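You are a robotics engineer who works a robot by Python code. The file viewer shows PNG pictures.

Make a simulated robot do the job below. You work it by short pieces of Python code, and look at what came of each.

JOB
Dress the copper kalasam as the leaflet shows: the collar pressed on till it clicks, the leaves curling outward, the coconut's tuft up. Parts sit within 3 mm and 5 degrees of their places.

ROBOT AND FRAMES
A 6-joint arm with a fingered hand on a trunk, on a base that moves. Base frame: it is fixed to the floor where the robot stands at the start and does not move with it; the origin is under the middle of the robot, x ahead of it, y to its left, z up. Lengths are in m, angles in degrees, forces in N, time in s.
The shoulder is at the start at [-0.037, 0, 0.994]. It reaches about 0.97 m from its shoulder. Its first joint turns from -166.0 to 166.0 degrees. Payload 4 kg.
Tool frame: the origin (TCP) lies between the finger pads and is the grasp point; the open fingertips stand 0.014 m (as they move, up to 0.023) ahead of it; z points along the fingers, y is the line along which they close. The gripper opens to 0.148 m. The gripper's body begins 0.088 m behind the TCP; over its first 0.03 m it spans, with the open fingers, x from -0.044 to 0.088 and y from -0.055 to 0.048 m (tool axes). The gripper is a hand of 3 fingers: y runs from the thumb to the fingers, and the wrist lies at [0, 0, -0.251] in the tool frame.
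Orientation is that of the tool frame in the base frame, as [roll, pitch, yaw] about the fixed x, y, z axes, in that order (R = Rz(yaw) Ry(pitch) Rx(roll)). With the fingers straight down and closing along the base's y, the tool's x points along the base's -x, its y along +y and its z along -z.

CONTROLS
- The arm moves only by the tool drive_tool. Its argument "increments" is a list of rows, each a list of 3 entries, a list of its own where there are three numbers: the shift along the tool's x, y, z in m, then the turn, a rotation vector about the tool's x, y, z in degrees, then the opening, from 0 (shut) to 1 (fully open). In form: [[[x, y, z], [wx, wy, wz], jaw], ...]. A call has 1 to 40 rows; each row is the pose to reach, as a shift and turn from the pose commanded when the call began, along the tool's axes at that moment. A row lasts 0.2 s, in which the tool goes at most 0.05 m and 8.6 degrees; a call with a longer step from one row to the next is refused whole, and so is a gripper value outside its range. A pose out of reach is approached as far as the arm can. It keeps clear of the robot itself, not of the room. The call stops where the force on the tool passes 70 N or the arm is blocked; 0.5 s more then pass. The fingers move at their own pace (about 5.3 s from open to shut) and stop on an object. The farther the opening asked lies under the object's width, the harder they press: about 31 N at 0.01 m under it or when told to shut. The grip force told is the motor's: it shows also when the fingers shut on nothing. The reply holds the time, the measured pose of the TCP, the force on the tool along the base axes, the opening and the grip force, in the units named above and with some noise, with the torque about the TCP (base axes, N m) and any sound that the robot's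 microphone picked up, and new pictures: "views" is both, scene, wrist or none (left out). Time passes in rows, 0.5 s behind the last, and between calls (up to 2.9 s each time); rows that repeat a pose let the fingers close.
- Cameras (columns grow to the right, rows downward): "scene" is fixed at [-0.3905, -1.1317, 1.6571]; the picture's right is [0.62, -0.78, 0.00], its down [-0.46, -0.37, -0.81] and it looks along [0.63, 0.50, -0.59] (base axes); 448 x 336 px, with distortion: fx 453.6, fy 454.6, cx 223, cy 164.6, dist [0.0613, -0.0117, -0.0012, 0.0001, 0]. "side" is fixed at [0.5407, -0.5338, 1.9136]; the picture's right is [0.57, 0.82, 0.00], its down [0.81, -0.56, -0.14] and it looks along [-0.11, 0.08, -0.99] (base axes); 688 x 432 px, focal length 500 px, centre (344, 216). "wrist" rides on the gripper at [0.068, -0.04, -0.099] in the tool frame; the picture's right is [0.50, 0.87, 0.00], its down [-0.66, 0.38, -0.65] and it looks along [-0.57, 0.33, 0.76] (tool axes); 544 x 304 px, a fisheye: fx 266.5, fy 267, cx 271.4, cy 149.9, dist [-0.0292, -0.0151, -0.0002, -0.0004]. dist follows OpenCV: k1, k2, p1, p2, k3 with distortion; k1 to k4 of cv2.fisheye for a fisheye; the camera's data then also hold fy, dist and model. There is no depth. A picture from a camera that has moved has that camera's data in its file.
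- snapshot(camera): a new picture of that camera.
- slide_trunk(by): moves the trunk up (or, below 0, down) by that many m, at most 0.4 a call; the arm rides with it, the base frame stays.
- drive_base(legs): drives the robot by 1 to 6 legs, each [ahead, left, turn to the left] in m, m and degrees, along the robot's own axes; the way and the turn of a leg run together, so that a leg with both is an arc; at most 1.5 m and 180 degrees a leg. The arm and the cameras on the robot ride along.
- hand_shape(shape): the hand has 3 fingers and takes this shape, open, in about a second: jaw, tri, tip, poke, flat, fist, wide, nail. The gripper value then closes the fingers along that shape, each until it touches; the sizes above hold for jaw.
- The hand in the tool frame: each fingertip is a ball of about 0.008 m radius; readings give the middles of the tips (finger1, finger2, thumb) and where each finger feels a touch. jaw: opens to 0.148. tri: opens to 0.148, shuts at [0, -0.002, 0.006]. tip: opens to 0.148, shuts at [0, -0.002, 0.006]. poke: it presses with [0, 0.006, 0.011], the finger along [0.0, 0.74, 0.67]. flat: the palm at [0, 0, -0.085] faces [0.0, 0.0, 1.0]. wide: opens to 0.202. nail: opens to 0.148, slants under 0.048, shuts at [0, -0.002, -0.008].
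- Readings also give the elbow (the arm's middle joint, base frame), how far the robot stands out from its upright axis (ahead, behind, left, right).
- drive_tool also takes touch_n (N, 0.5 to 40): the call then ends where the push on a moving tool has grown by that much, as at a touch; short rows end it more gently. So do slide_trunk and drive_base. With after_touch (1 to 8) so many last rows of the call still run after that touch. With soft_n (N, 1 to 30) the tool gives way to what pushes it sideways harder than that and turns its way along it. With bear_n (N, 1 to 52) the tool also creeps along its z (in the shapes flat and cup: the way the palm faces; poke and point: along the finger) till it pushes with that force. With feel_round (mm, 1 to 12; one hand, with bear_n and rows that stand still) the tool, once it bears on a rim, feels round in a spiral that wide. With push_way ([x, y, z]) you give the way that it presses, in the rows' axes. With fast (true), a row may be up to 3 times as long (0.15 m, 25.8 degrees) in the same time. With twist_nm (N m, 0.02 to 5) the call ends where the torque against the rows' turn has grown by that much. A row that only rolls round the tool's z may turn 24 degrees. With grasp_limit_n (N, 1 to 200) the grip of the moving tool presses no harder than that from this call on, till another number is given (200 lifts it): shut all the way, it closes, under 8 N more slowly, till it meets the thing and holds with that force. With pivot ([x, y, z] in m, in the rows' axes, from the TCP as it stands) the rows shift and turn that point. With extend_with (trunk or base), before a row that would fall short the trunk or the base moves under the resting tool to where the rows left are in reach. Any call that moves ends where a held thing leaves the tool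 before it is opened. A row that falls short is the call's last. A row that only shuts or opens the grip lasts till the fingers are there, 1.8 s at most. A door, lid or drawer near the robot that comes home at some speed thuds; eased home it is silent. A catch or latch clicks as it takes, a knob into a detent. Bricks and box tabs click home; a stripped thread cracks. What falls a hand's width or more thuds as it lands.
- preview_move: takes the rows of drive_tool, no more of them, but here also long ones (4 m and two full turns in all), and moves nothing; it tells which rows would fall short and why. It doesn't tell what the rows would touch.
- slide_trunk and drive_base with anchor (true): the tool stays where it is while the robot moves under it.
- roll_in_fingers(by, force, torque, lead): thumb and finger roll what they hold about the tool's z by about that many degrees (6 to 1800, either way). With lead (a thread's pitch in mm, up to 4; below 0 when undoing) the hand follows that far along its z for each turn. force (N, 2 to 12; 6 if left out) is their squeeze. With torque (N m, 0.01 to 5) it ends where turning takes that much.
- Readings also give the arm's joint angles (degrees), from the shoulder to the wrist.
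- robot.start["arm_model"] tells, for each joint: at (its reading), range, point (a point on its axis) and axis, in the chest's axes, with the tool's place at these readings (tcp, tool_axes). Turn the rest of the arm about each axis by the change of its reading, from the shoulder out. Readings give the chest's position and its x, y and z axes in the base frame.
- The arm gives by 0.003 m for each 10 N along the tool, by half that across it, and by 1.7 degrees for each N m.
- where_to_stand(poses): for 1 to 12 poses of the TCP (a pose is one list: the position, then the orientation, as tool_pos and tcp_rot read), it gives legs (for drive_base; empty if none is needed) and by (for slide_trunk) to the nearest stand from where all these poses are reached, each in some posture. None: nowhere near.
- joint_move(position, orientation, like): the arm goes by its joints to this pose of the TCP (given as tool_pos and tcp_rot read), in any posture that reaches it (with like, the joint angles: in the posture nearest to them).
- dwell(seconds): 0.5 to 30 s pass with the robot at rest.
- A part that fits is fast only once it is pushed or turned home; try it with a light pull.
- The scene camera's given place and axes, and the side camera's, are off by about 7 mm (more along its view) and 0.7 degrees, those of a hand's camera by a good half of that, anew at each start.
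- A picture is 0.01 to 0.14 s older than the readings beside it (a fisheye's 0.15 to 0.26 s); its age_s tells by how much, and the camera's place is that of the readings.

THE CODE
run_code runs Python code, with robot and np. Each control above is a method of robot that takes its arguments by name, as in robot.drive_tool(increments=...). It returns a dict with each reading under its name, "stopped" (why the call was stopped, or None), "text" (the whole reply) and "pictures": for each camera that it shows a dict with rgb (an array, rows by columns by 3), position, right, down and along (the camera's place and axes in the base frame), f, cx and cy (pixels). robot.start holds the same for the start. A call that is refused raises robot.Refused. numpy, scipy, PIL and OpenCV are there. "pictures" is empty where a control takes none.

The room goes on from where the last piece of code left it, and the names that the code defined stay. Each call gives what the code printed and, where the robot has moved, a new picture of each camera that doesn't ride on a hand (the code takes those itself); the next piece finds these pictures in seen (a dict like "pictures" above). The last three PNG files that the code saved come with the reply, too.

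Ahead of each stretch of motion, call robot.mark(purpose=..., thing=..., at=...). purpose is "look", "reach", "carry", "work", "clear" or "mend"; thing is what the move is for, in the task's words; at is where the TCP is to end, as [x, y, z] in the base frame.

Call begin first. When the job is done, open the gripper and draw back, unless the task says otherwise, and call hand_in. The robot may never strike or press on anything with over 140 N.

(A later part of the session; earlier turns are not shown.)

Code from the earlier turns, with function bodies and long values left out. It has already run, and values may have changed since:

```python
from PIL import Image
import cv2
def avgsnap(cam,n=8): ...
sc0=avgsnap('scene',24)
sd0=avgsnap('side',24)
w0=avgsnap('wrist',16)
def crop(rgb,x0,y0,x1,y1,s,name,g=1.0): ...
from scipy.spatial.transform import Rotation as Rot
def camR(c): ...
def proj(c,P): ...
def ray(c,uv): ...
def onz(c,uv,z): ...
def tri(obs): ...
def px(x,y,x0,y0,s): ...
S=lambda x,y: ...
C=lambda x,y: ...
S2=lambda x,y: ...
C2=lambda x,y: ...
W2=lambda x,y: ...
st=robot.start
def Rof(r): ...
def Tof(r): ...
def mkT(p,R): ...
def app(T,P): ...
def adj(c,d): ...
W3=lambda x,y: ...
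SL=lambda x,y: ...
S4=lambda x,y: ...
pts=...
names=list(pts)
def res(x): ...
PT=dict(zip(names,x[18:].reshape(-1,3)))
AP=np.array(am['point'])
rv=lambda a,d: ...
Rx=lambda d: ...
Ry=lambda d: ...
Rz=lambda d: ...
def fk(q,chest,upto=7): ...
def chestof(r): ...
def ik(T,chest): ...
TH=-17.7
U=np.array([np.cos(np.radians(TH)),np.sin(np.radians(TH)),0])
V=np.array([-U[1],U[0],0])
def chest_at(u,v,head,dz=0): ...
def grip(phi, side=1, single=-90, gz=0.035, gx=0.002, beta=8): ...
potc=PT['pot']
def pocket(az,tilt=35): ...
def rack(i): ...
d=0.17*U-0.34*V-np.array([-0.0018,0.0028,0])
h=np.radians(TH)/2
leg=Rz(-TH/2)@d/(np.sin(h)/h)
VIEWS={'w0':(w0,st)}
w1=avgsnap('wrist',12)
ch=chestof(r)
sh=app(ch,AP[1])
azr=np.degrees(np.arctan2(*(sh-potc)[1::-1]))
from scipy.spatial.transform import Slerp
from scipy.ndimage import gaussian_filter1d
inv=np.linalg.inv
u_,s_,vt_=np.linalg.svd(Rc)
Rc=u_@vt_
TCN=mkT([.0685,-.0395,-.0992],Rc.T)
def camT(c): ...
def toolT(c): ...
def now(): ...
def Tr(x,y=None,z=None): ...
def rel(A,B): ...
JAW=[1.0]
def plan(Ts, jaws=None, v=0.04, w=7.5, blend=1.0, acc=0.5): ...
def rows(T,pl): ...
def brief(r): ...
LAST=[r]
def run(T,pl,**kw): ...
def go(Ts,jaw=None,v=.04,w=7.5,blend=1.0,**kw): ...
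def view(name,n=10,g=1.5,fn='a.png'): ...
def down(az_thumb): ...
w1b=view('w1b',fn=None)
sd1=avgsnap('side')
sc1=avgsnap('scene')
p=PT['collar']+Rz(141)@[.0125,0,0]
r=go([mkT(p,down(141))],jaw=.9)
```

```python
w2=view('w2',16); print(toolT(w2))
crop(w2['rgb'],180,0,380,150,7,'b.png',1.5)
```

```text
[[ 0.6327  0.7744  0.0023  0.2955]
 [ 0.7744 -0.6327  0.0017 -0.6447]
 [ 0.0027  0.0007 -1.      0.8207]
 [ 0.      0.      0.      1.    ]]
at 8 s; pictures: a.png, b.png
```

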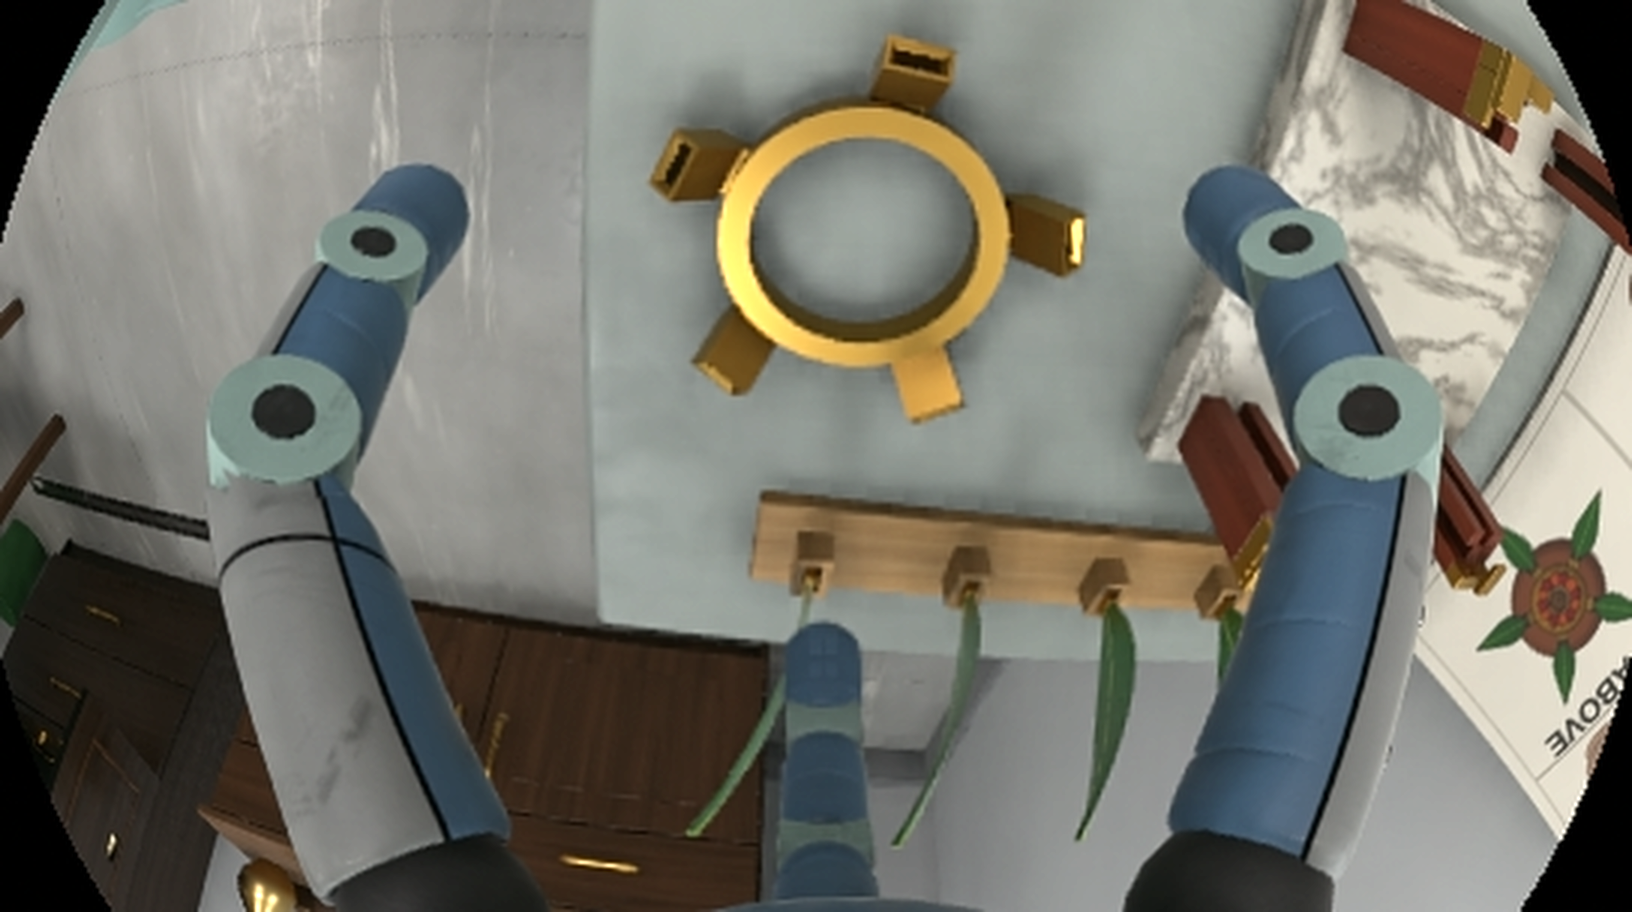

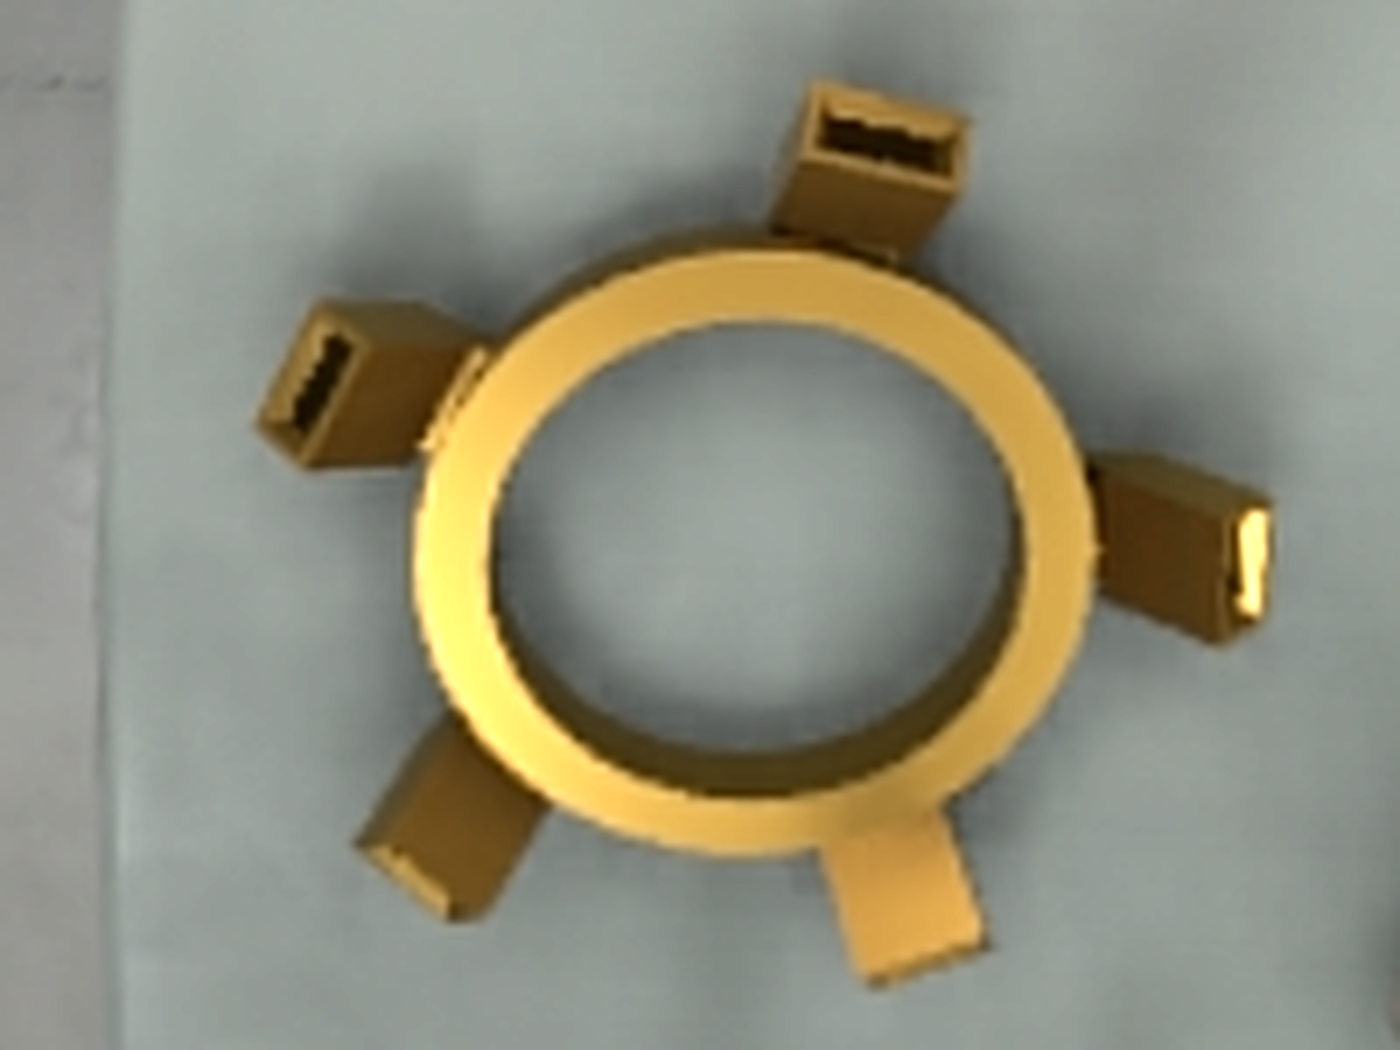

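```python
crop(w2['rgb'],220,150,430,295,7,'a.png',1.6)
crop(w1['rgb'],115,0,295,110,8,'b.png',1.5)
crop(w1['rgb'],280,40,420,260,6,'c.png',1.5)
```

```text
at 8 s; pictures: a.png, b.png, c.png
```

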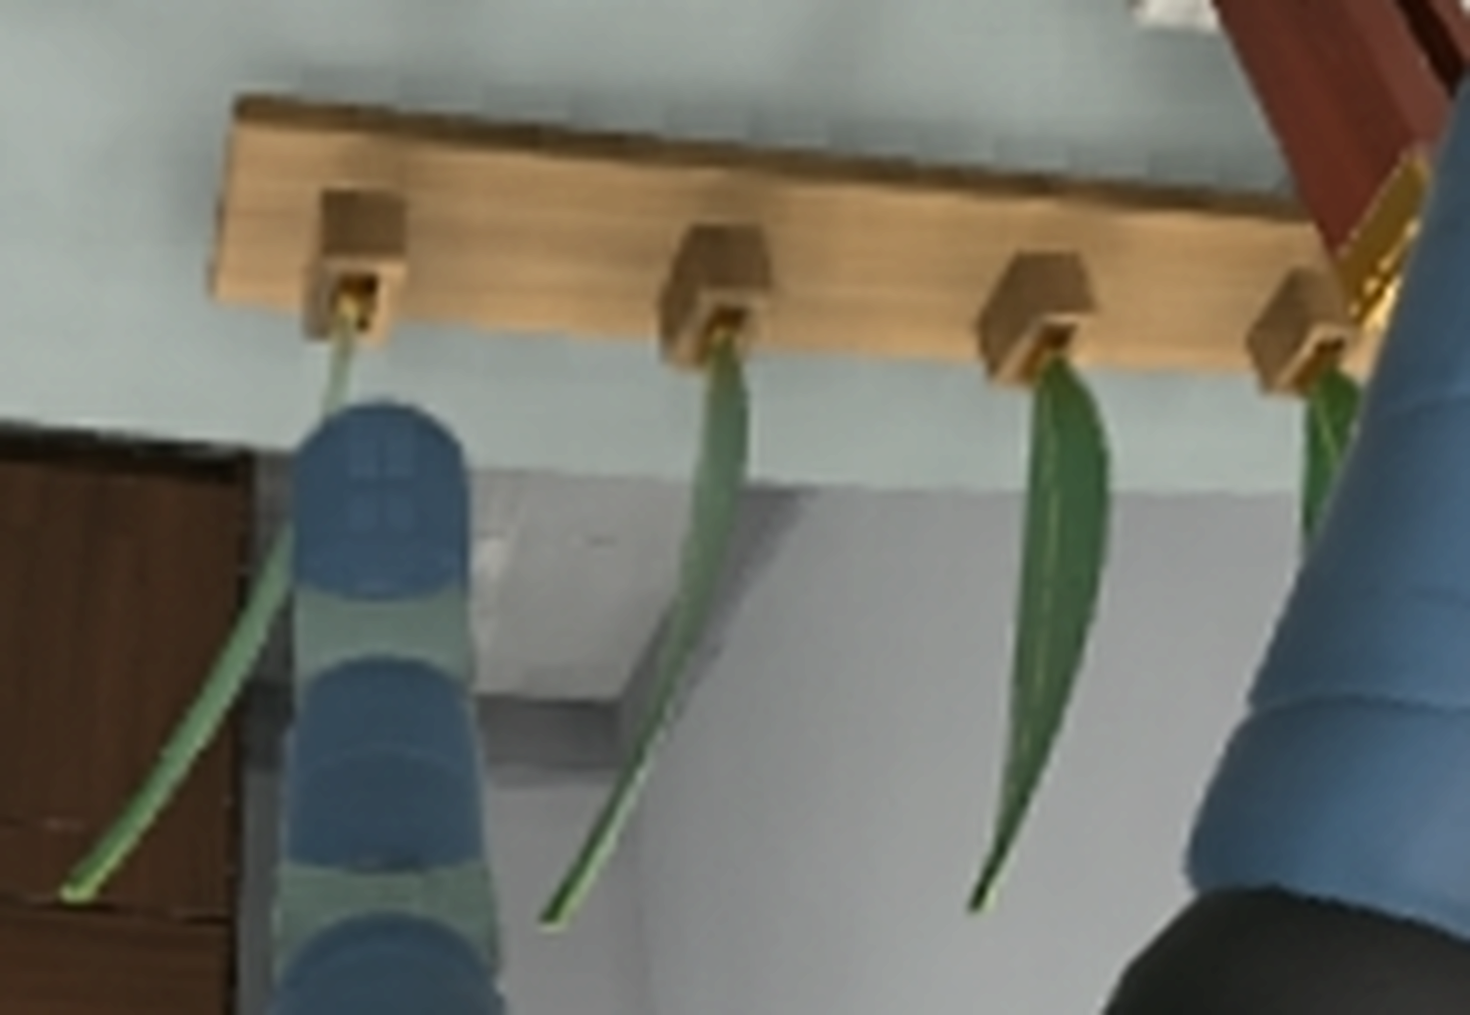

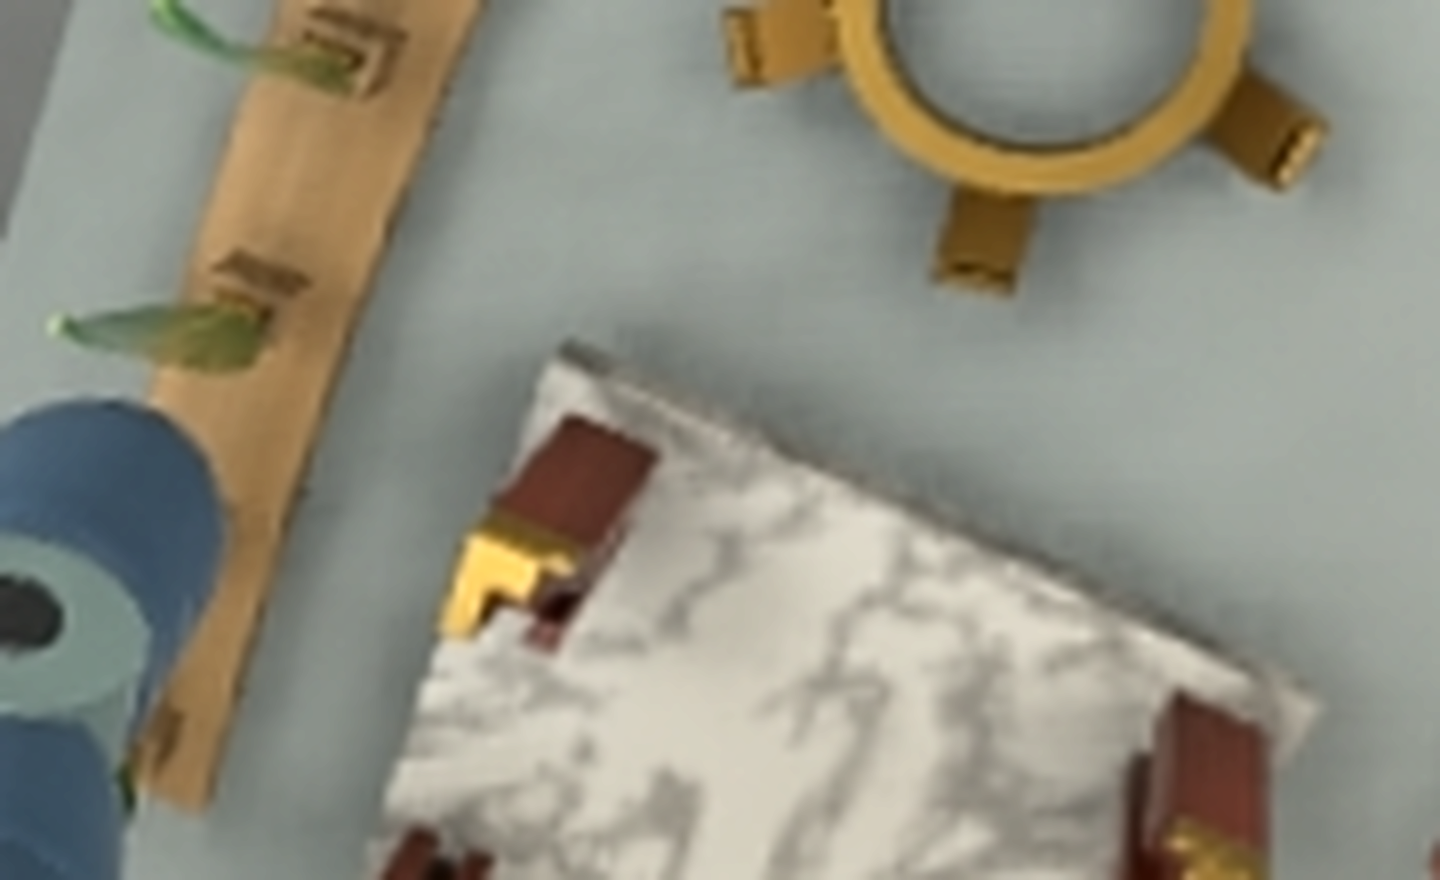

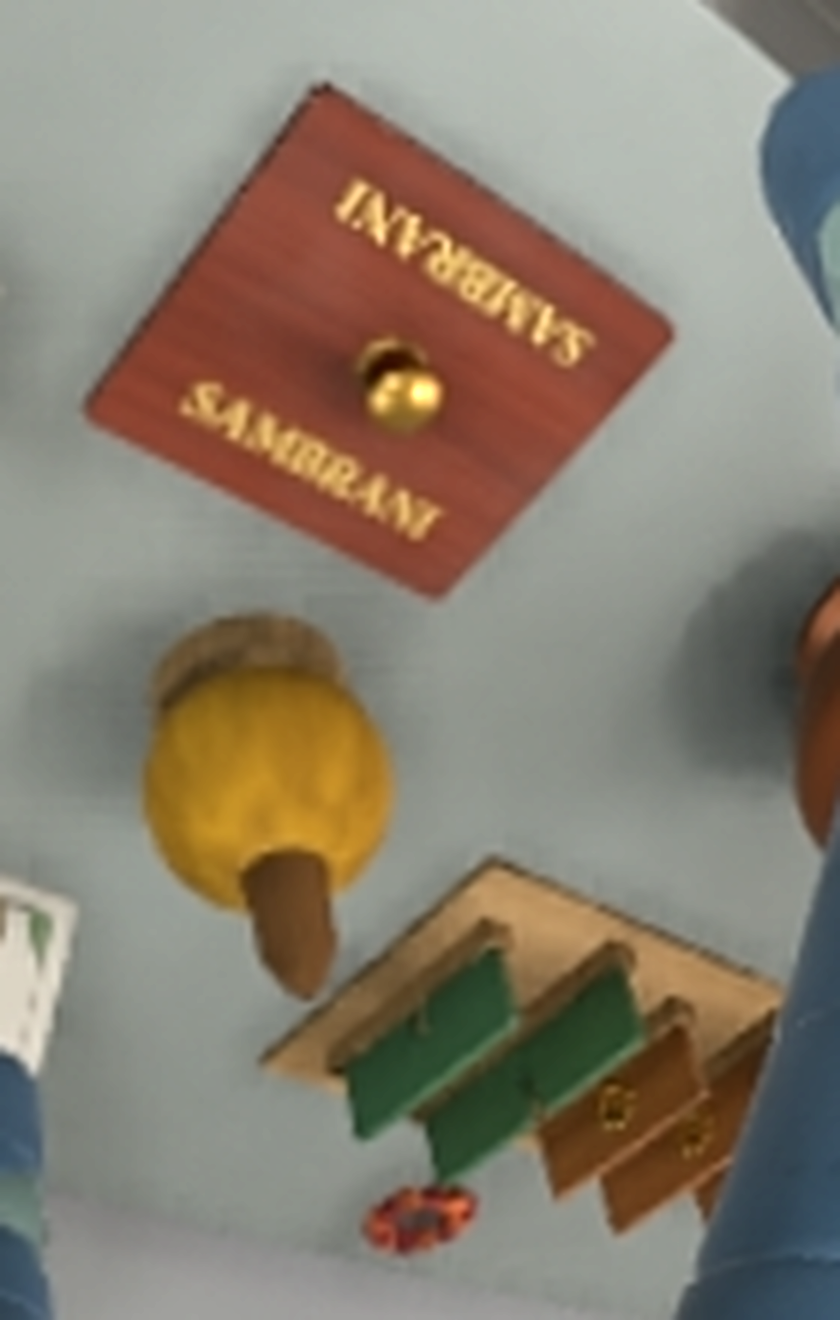

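```python
def d2T(d): return mkT(d[:3],cv2.Rodrigues(np.array(d[3:6],float))[0])
def projT(c,T,P):
    X=(np.atleast_2d(P)-T[:3,3])@T[:3,:3]; fx=c['f']; fy=c.get('fy',fx); m=c.get('model')
    if m=='fisheye':
        r=np.hypot(X[:,0],X[:,1])+1e-12; th=np.arctan2(r,X[:,2]); k=c['dist']; t2=th*th
        td=th*(1+t2*(k[0]+t2*(k[1]+t2*(k[2]+t2*k[3]))))/r; x=X[:,0]*td; y=X[:,1]*td
    else:
        x=X[:,0]/X[:,2]; y=X[:,1]/X[:,2]
        if m=='radial':
            k1,k2,p1,p2,k3=c['dist']; r2=x*x+y*y; d=1+k1*r2+k2*r2**2
            x,y=x*d+2*p1*x*y+p2*(r2+2*x*x), y*d+p1*(r2+2*y*y)+2*p2*x*y
    return np.stack([fx*x+c['cx'],fy*y+c['cy']],1)
PAR={}; PRI={}; OBS={}; CT={}
def par(n,v,s=None):
    PAR[n]=np.atleast_1d(np.array(v,float)).copy()
    if s is not None: PRI[n]=(PAR[n].copy(),np.ones_like(PAR[n])*s)
par('dW',np.zeros(6),[.004]*3+[.007]*3); par('ds',np.zeros(6),[.007,.007,.014]+[.012]*3); par('dc',np.zeros(6),[.007,.007,.014]+[.012]*3)
VIEWS['s0']=(sd0,None); VIEWS['c0']=(sc0,None); VIEWS['s1']=(sd1,None); VIEWS['c1']=(sc1,None)
def cT(v):
    if v not in CT: CT[v]=camT(VIEWS[v][0])
    return CT[v]
iTCN=inv(TCN)
def vtool(v,P=PAR):
    if 'd_'+v not in P: par('d_'+v,np.zeros(6),[.0005]*3+[.0015]*3)
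    return cT(v)@iTCN@d2T(P['d_'+v])
def vcam(v,P=PAR):
    return vtool(v,P)@TCN@d2T(P['dW']) if v[0]=='w' else cT(v)@d2T(P['d'+v[0]])
def cam(v):
    c=dict(VIEWS[v][0]); T=vcam(v); c['position']=T[:3,3]; c['right'],c['down'],c['along']=T[:3,:3].T; return c
def obs(key,v,fn,uv,s=.5,nrm=None):
    vcam(v); OBS[(key,v)]=(v,fn,np.atleast_2d(np.array(uv,float)),s,nrm)
def resid(P,keys,detail=False):
    Ts={}; out={}
    for k in keys:
        v,fn,uv,s,nrm=OBS[k]
        if v is None: out[k]=np.atleast_1d(fn(P))/s; continue
        if v not in Ts: Ts[v]=vcam(v,P)
        e=projT(VIEWS[v][0],Ts[v],fn(P))-uv
        out[k]=(e.ravel() if nrm is None else (e*nrm).sum(1))/s
    return out
class Spy(dict):
    def __getitem__(s,k): s.used.add(k); return dict.__getitem__(s,k)
def solve(free=None,show=True,it=12):
    dep={}
    for k in OBS:
        sp=Spy(PAR); sp.used=set(); resid(sp,[k]); dep[k]=sp.used
    if free is None: free=[n for n in PAR if any(n in d for d in dep.values())]
    keys=[k for k in OBS if dep[k]&set(free)]
    idx={}; n=0
    for f in free: idx[f]=n; n+=len(PAR[f])
    for _ in range(it):
        r0=resid(PAR,keys); off={}; m=0
        for k in keys: off[k]=m; m+=len(r0[k])
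        J=np.zeros((m,n)); rr=np.concatenate([r0[k] for k in keys])
        for f in free:
            ks=[k for k in keys if f in dep[k]]
            for i in range(len(PAR[f])):
                PAR[f][i]+=1e-6; r1=resid(PAR,ks); PAR[f][i]-=1e-6
                for k in ks: J[off[k]:off[k]+len(r0[k]),idx[f]+i]=(r1[k]-r0[k])/1e-6
        wt=1/np.sqrt(1+(rr/1.5)**2); A=J.T@(J*wt[:,None])+1e-6*np.eye(n); b=J.T@(rr*wt)
        for f in free:
            if f in PRI:
                ii=np.arange(idx[f],idx[f]+len(PAR[f])); A[ii,ii]+=1/PRI[f][1]**2; b[ii]+=(PAR[f]-PRI[f][0])/PRI[f][1]**2
        dx=-np.linalg.solve(A,b)
        for f in free: PAR[f]+=dx[idx[f]:idx[f]+len(PAR[f])]
        if dx@A@dx<1e-2: break
    sg=np.sqrt(np.diag(inv(A))); SIG.update({f:sg[idx[f]:idx[f]+len(PAR[f])] for f in free})
    r0=resid(PAR,keys)
    if show: print('rms',np.sqrt(np.mean(rr**2)).round(2),'bad',{k:round(float(np.sqrt(np.mean(e**2))),1) for k,e in r0.items() if np.sqrt(np.mean(e**2))>1.8})
SIG={}
def pp(*ns):
    for n in ns: print(n,PAR[n],'+-',SIG.get(n))
for n in names:
    if n in('collar','s1','s5','rk1','rk2'): continue
    par('p_'+n,PT[n])
    for k,uv in pts[n].items(): obs(n,k+'0',(lambda P,n=n:P['p_'+n]),uv,(.7 if k=='w' else .4)*(2 if n in('coco','ctip','wt','knee') else 1))
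def pt(n,v,uv,s=.6,init=None):
    if 'p_'+n not in PAR: par('p_'+n,init)
    obs(n,v,(lambda P:P['p_'+n]),uv,s)
def tipobs(v,wv,i,uv,s):
    t=np.array(VIEWS[wv][1]['fingertips'][i]); obs('ft%d'%i,v,(lambda P:app(vtool(wv,P),t)),uv,s)
for v,i,uv in [('w0',0,W3(1268,200)),('w0',1,W3(822,675)),('w0',2,W3(378,198)),('s0',1,S4(255,305)),('s0',2,px(636,418,290,0,5)),('c0',0,px(244,815,40,0,7)),('c0',2,px(584,842,40,0,7))]: tipobs(v,'w0',i,uv,1.3 if v[0]=='w' else .5)
for i,uv in [(0,W3(1231,214)),(1,px(381,486,220,150,7)),(2,W3(420,212))]: tipobs('w2','w2',i,uv,1.3)
A1=lambda x,y:px(x,y,280,40,6); B1=lambda x,y:px(x,y,115,0,8); R2=lambda x,y:px(x,y,220,150,7); K2=lambda x,y:px(x,y,180,0,7)
for n,uv in dict(lidA=(436,605),lidB=(680,333),lidC=(84,413),lidD=(322,85),knob=(404,396),bc2=(494,863),bc3=(261,1066),ring=(420,1219)).items(): pt(n,'w1',A1(*uv))
pt('coco','w1',A1(268,789),1.4); pt('ctip','w1',A1(305,992),1.4)
pt('tip1','w2',R2(73,895))
for n,a,b,c_,d_ in [('tip2',(158,400),(590,300),(552,923),(158,8)),('tip3',(208,576),(728,228),(980,910),(58,324))]:
    pt(n,'s0',S(*a),.5,PT['tip1']); pt(n,'c0',C(*b),.6); pt(n,'w2',R2(*c_)); pt(n,'w1',B1(*d_))
# collar: frame at centre of ring's top face
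par('cg',[.0375,.029,.010,.052,.009,np.radians(35),.0075,.004]); par('col0',[*PT['collar'],np.radians(-3)])
def col0(P): return mkT(P['col0'][:3],cv2.Rodrigues(np.array([0,0,P['col0'][3]]))[0])
def pk(P,k):
    g=P['cg']; return d2T([0,0,0,0,0,k*2*np.pi/5])@d2T([g[3],0,g[4],0,g[5],0])
def pcorn(P,F,L): g=P['cg']; T=F(P); return np.array([app(T@pk(P,k),[sx*g[7],sy*g[6],0]) for k,sx,sy in L])
def cobs(v,F,f,D,s=.5): L=list(D); obs('pc',v,(lambda P:pcorn(P,F,L)),[f(*D[k]) for k in L],s)
cobs('w2',col0,K2,{(1,1,1):(814,82),(1,1,-1):(971,120),(1,-1,-1):(961,189),(1,-1,1):(800,154),(2,1,-1):(322,303),(2,1,1):(254,427),(2,-1,-1):(373,343),(2,-1,1):(304,471),(0,-1,1):(1226,505),(0,-1,-1):(1219,648),(0,1,1):(1274,499),(3,1,-1):(356,848),(3,1,1):(449,918)})
cobs('w1',col0,B1,{(4,1,-1):(724,12),(4,1,1):(735,88),(0,1,-1):(933,282),(0,1,1):(1014,296),(1,1,-1):(1286,192),(1,1,1):(1329,124)},.7)
def circ(r,z,a): return np.stack([r*np.cos(a),r*np.sin(a),z+0*a],1)
from scipy.ndimage import map_coordinates
def edges(key,v,fn,ts,win=2.,s=.35,minc=6):
    # fn(P,ts)->3D points of a curve; snaps to the strongest colour edge along the normal
    c=VIEWS[v][0]; T=vcam(v); ts=np.array(ts,float); uv=projT(c,T,fn(PAR,ts)); tg=projT(c,T,fn(PAR,ts+1e-4))-uv
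    n=np.stack([-tg[:,1],tg[:,0]],1); n/=np.linalg.norm(n,axis=1)[:,None]; o=np.arange(-win-.5,win+.51,.1); img=c['rgb'].astype(float)
    t2=np.stack([n[:,1],-n[:,0]],1); pr=0
    for e in(-.7,0,.7):
        q=uv[:,None]+o[None,:,None]*n[:,None]+e*t2[:,None]; pr=pr+np.stack([map_coordinates(img[...,k],[q[...,1],q[...,0]],order=3,mode='nearest') for k in range(3)],-1)/3
    g=np.linalg.norm(pr[:,10:]-pr[:,:-10],axis=-1); oo=o[5:-5]; j=g.argmax(1); H,W=img.shape[:2]
    ok=(j>0)&(j<len(oo)-1)&(g.max(1)>minc)&(uv[:,0]>2)&(uv[:,1]>2)&(uv[:,0]<W-3)&(uv[:,1]<H-3)
    if ok.sum()==0: OBS.pop((key,v),None); return 0
    tt=ts[ok]; obs(key,v,(lambda P:fn(P,tt)),(uv+oo[j][:,None]*n)[ok],s,n[ok]); return ok.sum()
obs('cc','s0',lambda P:P['col0'][:3],S(569,237),.3); obs('cc','c0',lambda P:P['col0'][:3],C(270,333),.5)
# rack
par('rack',[*PT['s1'],np.radians(TH+180),.055]); par('sg',[.0055,.0095,.014])
def sock(P,i): r=P['rack']; return d2T([*r[:3],0,0,r[3]])@Tr(-r[4]*i,0,0)
def scorn(P,L): g=P['sg']; return np.array([app(sock(P,i),[sx*g[0],sy*g[1],-sz*g[2]]) for i,sx,sy,sz in L])
def sobs(v,f,D,s=.5): L=list(D); obs('sc',v,(lambda P:scorn(P,L)),[f(*D[k]) for k in L],s)
sobs('w2',R2,{(0,1,-1,1):(322,190),(0,-1,-1,1):(403,194),(0,1,-1,0):(322,257),(0,-1,-1,0):(408,260),(0,1,1,0):(305,338),(0,-1,1,0):(387,344),(1,1,-1,1):(688,223),(1,-1,-1,1):(763,228),(1,1,-1,0):(700,289),(1,-1,-1,0):(775,293),(1,1,1,0):(667,366),(2,1,-1,1):(1014,252),(2,-1,-1,1):(1079,255),(2,1,-1,0):(1035,314),(2,-1,-1,0):(1099,314),(2,1,1,0):(992,383),(3,1,1,0):(1267,392),(3,1,-1,1):(1290,270),(3,1,-1,0):(1316,326)})
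sobs('w1',B1,{(2,1,1,1):(233,251),(2,1,-1,1):(312,277),(2,1,1,0):(212,270),(2,1,-1,0):(292,298),(1,1,-1,1):(407,34),(1,1,-1,0):(389,42),(1,-1,-1,0):(366,98),(1,1,1,0):(308,13)},.7)
sobs('s0',S,{(0,0,0,0):(228,352),(4,0,0,0):(413,997)},.7); sobs('c0',C,{(0,0,0,0):(503,553),(4,0,0,0):(1015,257)},.7)
solve(); pp('col0','cg')
AA=np.radians(np.arange(0,360,9.)); GAP=np.radians([72*k+d for k in range(5) for d in(22,31,41,50)])
def far(v,F,a,sign=1,m=.0):
    c=app(inv(F(PAR)),vcam(v)[:3,3]); return a[sign*(c[0]*np.cos(a)+c[1]*np.sin(a)-.035)<-m]
def ringedges(v,F,win=2,skip=None):
    f=(lambda a:a) if skip is None else (lambda a:a[~skip(a)])
    edges('ri',v,(lambda P,a:app(F(P),circ(P['cg'][1],0,a))),f(AA),win); edges('ro',v,(lambda P,a:app(F(P),circ(P['cg'][0],0,a))),f(GAP),win)
for win in(3,1.5):
    for v in['w1','w2','s0']: ringedges(v,col0,win if v!='s0' else 1.2)
    solve()
edges('rb','w2',(lambda P,a:app(col0(P),circ(P['cg'][1],-P['cg'][2],a))),far('w2',col0,AA,1,.08),3); solve()
pp('dW','ds','dc','d_w0','d_w1','d_w2','col0','cg','rack','sg','p_pot','p_coco','p_ring','p_tip1','p_tip2','p_tip3')
def overlay(v,curves,box,s,fn,g=1.5):
    x0,y0,x1,y1=box; im=np.array(crop(VIEWS[v][0]['rgb'],x0,y0,x1,y1,s,None,g)).copy()
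    for P in curves:
        col=(255,0,255)
        if isinstance(P,tuple): P,col=P
        uv=(projT(VIEWS[v][0],vcam(v),P)-[x0,y0]+.5)*s-.5
        cv2.polylines(im,[np.int32(np.round(uv*16))],False,col,1,cv2.LINE_AA,4)
    im=Image.fromarray(im)
    if fn: im.save(fn)
    return im
def boxw(T,a,b,z0,z1):
    q=np.array([[a,b],[-a,b],[-a,-b],[a,-b],[a,b]]); return [app(T,np.c_[q,np.full(5,z)]) for z in(z0,z1)]+[app(T,[[*p,z0],[*p,z1]]) for p in q[:4]]
A360=np.radians(np.arange(0,361,5.))
def colw(T):
    g=PAR['cg']; c=[app(T,circ(g[0],0,A360)),app(T,circ(g[1],0,A360)),app(T,circ(g[1],-g[2],A360))]
    for k in range(5): c+=boxw(T@pk(PAR,k),g[7],g[6],0,-.018)
    return c
overlay('w2',colw(col0(PAR)),(200,0,380,150),8,'a.png'); overlay('c0',colw(col0(PAR)),(215,240,275,295),16,'b.png')
```

```text
rms 0.72 bad {('p5n', 'w0'): 3.3, ('p4n', 'c0'): 2.7, ('wt', 'w0'): 2.0}
col0 [ 0.3053 -0.6518  0.7413 -0.0437] +- [0.0005 0.0008 0.002  0.0033]
cg [0.0375 0.029  0.01   0.0514 0.0091 0.5845 0.0076 0.0038] +- [1000.     1000.     1000.        0.0005    0.0023    0.0592    0.0001    0.0002]
rms 0.65 bad {('p5n', 'w0'): 3.3, ('p4n', 'c0'): 2.6, ('wt', 'w0'): 2.0, ('tip2', 'w1'): 1.9}
rms 0.66 bad {('p5n', 'w0'): 3.3, ('p4n', 'c0'): 2.6, ('wt', 'w0'): 2.0, ('tip2', 'w1'): 1.9}
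rms 0.65 bad {('p5n', 'w0'): 3.3, ('p4n', 'c0'): 2.6, ('wt', 'w0'): 2.0, ('tip2', 'w1'): 1.9}
dW [-0.0017 -0.0005 -0.0044 -0.0012 -0.002   0.0004] +- [0.0005 0.0005 0.0005 0.0021 0.002  0.0017]
ds [ 0.0004  0.0001  0.0086 -0.0082 -0.001   0.0116] +- [0.0034 0.0035 0.0018 0.0031 0.003  0.0018]
dc [-0.0026 -0.0078  0.0146  0.0153  0.0035 -0.0042] +- [0.0033 0.0031 0.0028 0.0024 0.0024 0.0021]
d_w0 [ 0.0001 -0.      0.0002 -0.0005  0.0003  0.0001] +- [0.0005 0.0005 0.0005 0.0014 0.0014 0.0013]
d_w1 [-0.0001 -0.0007 -0.      0.0007 -0.0008  0.0021] +- [0.0004 0.0005 0.0004 0.0014 0.0014 0.0012]
d_w2 [ 0.0006 -0.0003 -0.0001 -0.0002  0.0001 -0.0022] +- [0.0005 0.0004 0.0005 0.0014 0.0014 0.0013]
col0 [ 0.305  -0.6522  0.7416 -0.0448] +- [0.0005 0.0005 0.001  0.003 ]
cg [0.0369 0.0293 0.0109 0.0519 0.0076 0.5959 0.0077 0.0038] +- [0.0001 0.0001 0.0002 0.0002 0.0003 0.0589 0.0001 0.0002]
rack [ 0.2731 -0.7644  0.7509  2.8345  0.0548] +- [0.0006 0.0009 0.0011 0.0039 0.0002]
sg [0.0059 0.009  0.0127] +- [0.0001 0.0002 0.0004]
p_pot [ 0.4924 -0.2136  0.8595] +- [0.001  0.0009 0.0015]
p_coco [ 0.5714 -0.4542  0.7752] +- [0.0017 0.0015 0.0026]
p_ring [ 0.898  -0.2388  0.7342] +- [0.0022 0.0015 0.0028]
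p_tip1 [ 0.2429 -0.7546  0.8448] +- [0.0007 0.001  0.0009]
p_tip2 [ 0.2957 -0.7709  0.8451] +- [0.0007 0.0009 0.001 ]
p_tip3 [ 0.3479 -0.7877  0.8446] +- [0.0008 0.001  0.001 ]
at 8 s; pictures: a.png, b.png
```

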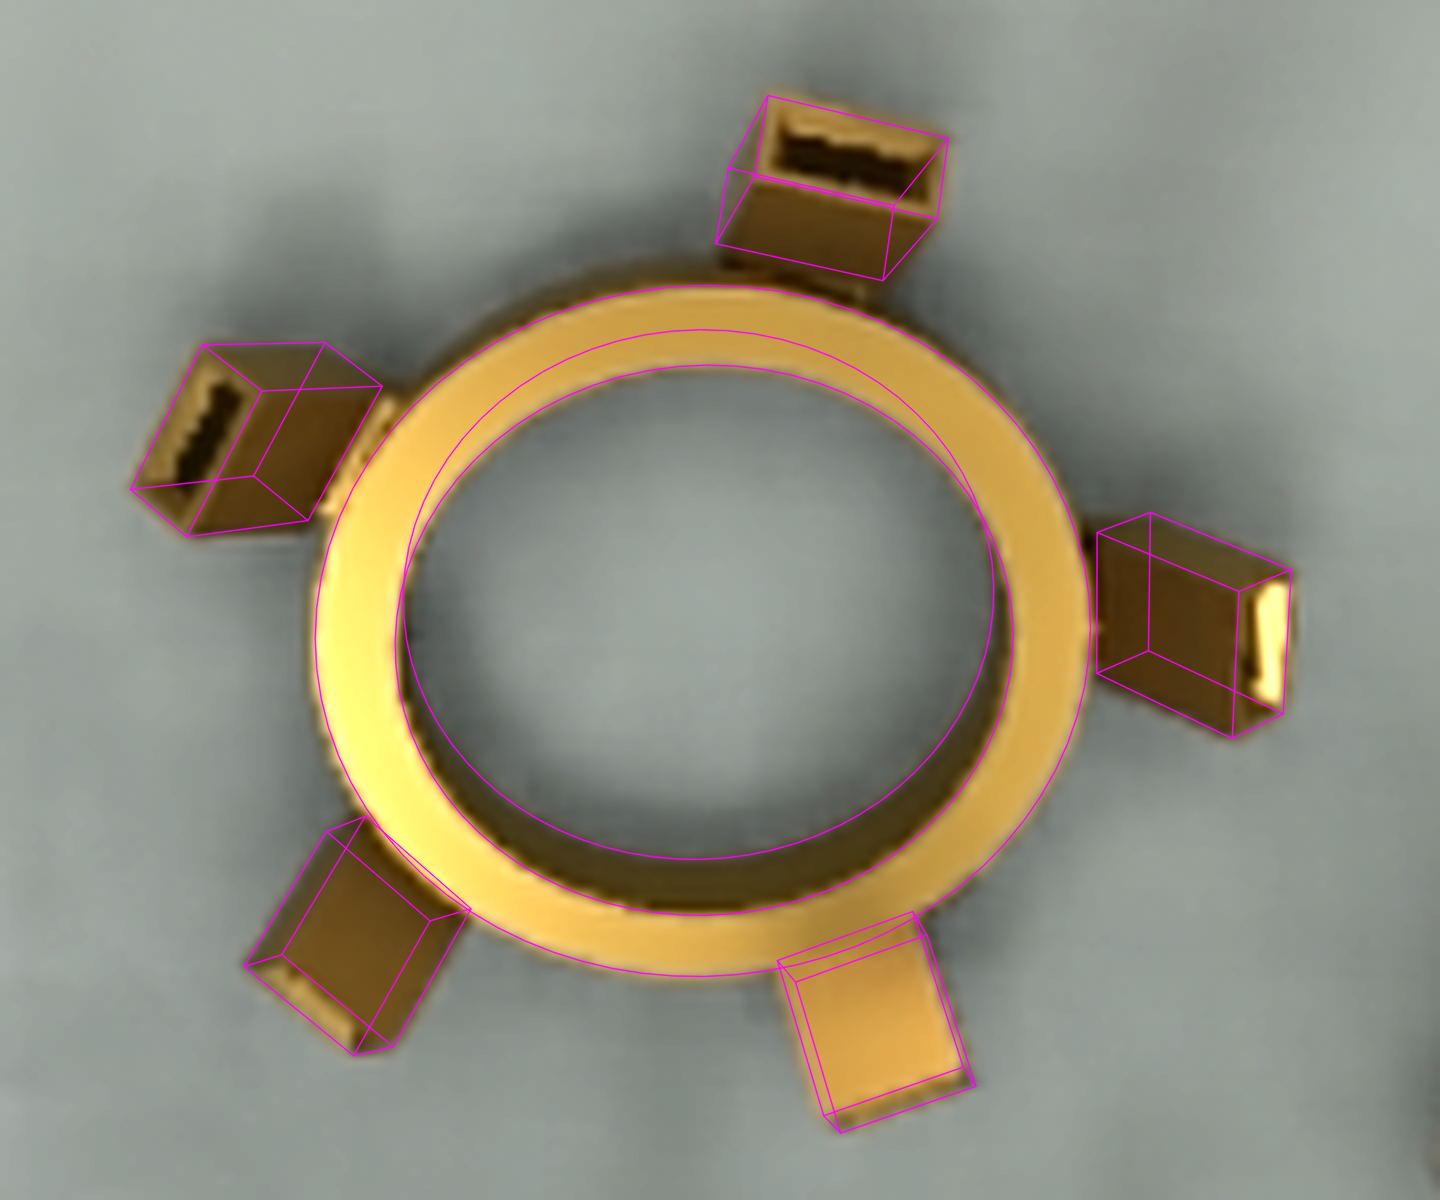

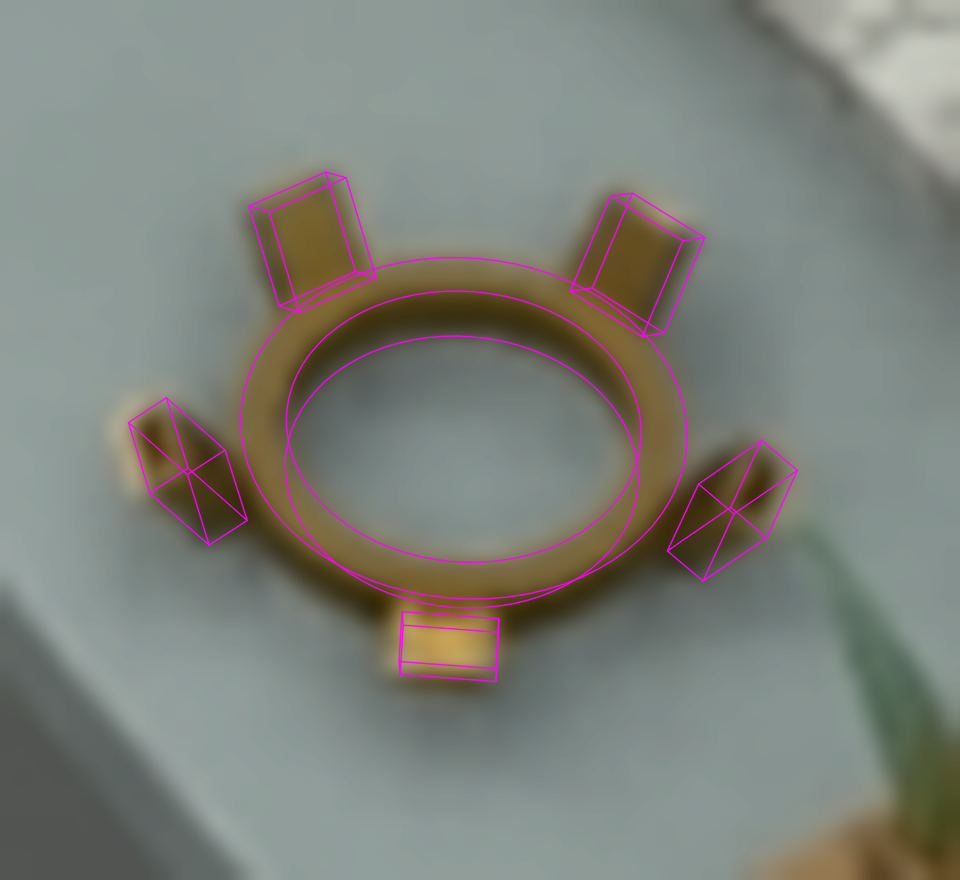

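```python
def toolray(v,uv):
    c=cam(v); Ti=inv(vtool(v)); return app(Ti,c['position']),Ti[:3,:3]@ray(c,uv)
def knuckle(v,az,uv,off=.009):
    o,d=toolray(v,uv); er=Rz(az)@[1,0,0]; et=Rz(az)@[0,1,0]; s=np.sign(o@et); p=o+d*(s*off-o@et)/(d@et); return np.round([p@er,p[2]],4)
for v,L in [('w0',[(-90,(345,230)),(-90,(311,409)),(30,(1302,233)),(30,(1350,409))]),('w2',[(-90,(372,241)),(-90,(283,411)),(30,(1291,238)),(30,(1369,410))])]:
    print(v,[knuckle(v,a,W3(*uv)) for a,uv in L])
def pedge(v,F,L,win=1.5):
    for k,sx,sy in L: edges(('pe',k,sx,sy),v,(lambda P,t,k=k,sx=sx,sy=sy:app(F(P)@pk(P,k),np.stack([sx*P['cg'][7]+0*t,sy*P['cg'][6]+0*t,-t],1))),np.linspace(.002,.014,5),win)
pedge('w2',col0,[(0,1,1),(0,-1,-1),(1,-1,-1),(2,1,-1),(2,-1,1),(3,1,-1),(3,-1,1),(4,1,1),(4,1,-1)])
solve(); pp('cg','col0'); print(np.degrees(PAR['cg'][5]))
crop(seen['scene']['rgb'],190,170,290,290,9,'a.png',1.6)
```

```text
w0 [array([ 0.0783, -0.0172]), array([ 0.0661, -0.0478]), array([ 0.0776, -0.0169]), array([ 0.0666, -0.048 ])]
w2 [array([ 0.0739, -0.0171]), array([ 0.0687, -0.0496]), array([ 0.0757, -0.017 ]), array([ 0.0684, -0.0493])]
rms 0.67 bad {('p5n', 'w0'): 3.3, ('p4n', 'c0'): 2.7, ('wt', 'w0'): 2.0, ('tip2', 'w1'): 2.0, (('pe', 4, 1, 1), 'w2'): 1.9}
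cg [0.0368 0.0293 0.0109 0.0519 0.0076 0.6683 0.0077 0.0041] +- [0.0001 0.0001 0.0002 0.0002 0.0002 0.0152 0.0001 0.0001]
col0 [ 0.3049 -0.6522  0.7415 -0.046 ] +- [0.0005 0.0005 0.001  0.0024]
38.2930609215113
at 8 s; pictures: a.png
```

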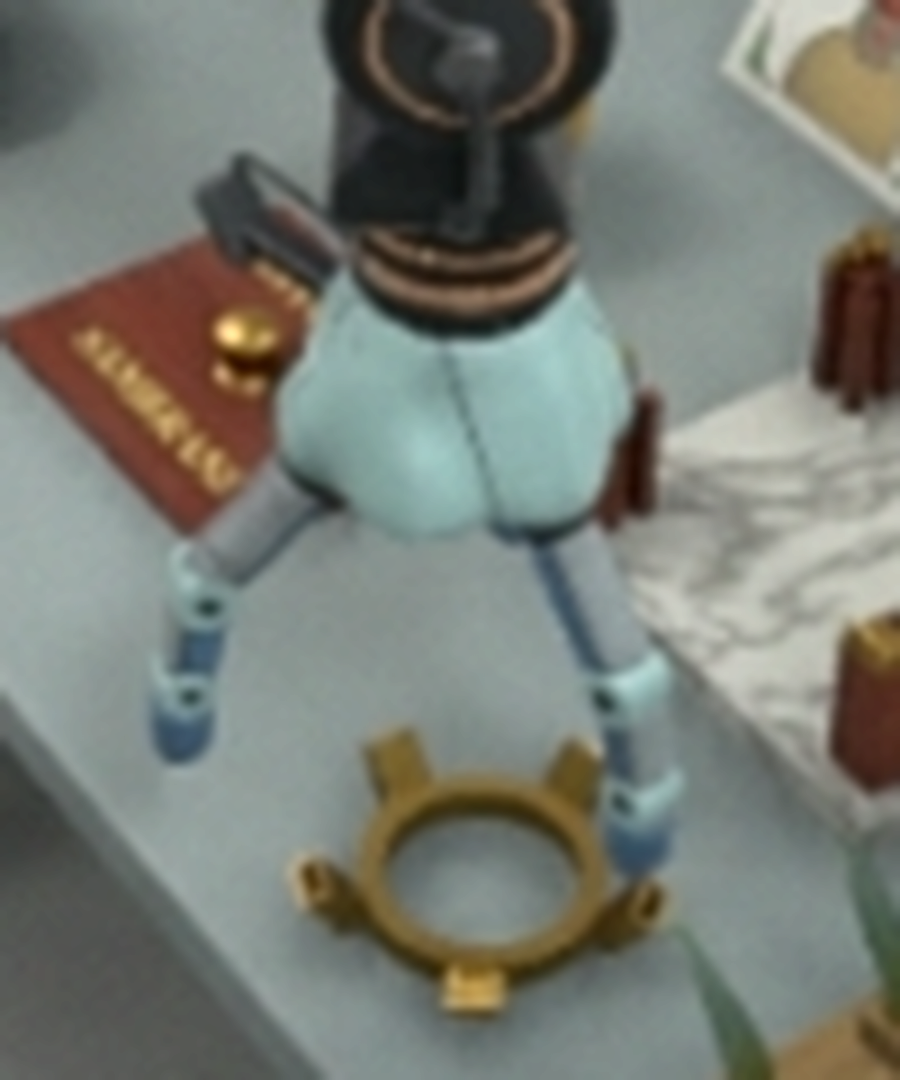

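```python
def colgrasp(z):
    az=np.degrees(PAR['col0'][3])+144; p=PAR['col0'][:3]+Rz(az)@[.013,0,0]; p[2]=z; return mkT(p,down(az))
G=colgrasp(.7455)
robot.mark(purpose='reach',thing='collar',at=G[:3,3].tolist())
r=go([colgrasp(.760)],jaw=.72,v=.03)
w3=view('w3',12); print(colgrasp(.760),toolT(w3),sep='\n')
overlay('w3',colw(col0(PAR)),(150,40,400,220),6,'b.png')
```

```text
t: 8.9 | tool_pos: [0.2958, -0.6442, 0.7603] | tcp_rot: [180.0, -0.1, 51.3] | contact_force: [-0.4, -0.9, 0.4] | wrist_torque: [0.0, 0.01, 0.04] | grip_width: 0.1033 | grip_force: 0.2 | fingertips: [[0.0519, 0.0313, 0.0062], [-0.0519, 0.0309, 0.0061], [-0.0004, -0.0622, 0.0056]] | joint angles: [27.8, 16.9, 0.0, 128.3, 12.9, 25.3, -18.3] | joints allow a turn about the tool's z of: [190.0, -150.0] | chest position: [-0.0028, -0.3656, 0.999]
[[ 0.6244  0.7811  0.      0.2948]
 [ 0.7811 -0.6244  0.     -0.6441]
 [ 0.      0.     -1.      0.76  ]
 [ 0.      0.      0.      1.    ]]
[[ 0.6239  0.7815 -0.0002  0.2959]
 [ 0.7815 -0.6239  0.0014 -0.6432]
 [ 0.0009 -0.001  -1.      0.7608]
 [ 0.      0.      0.      1.    ]]
at 9 s; pictures: scene, side, a.png, b.png
```

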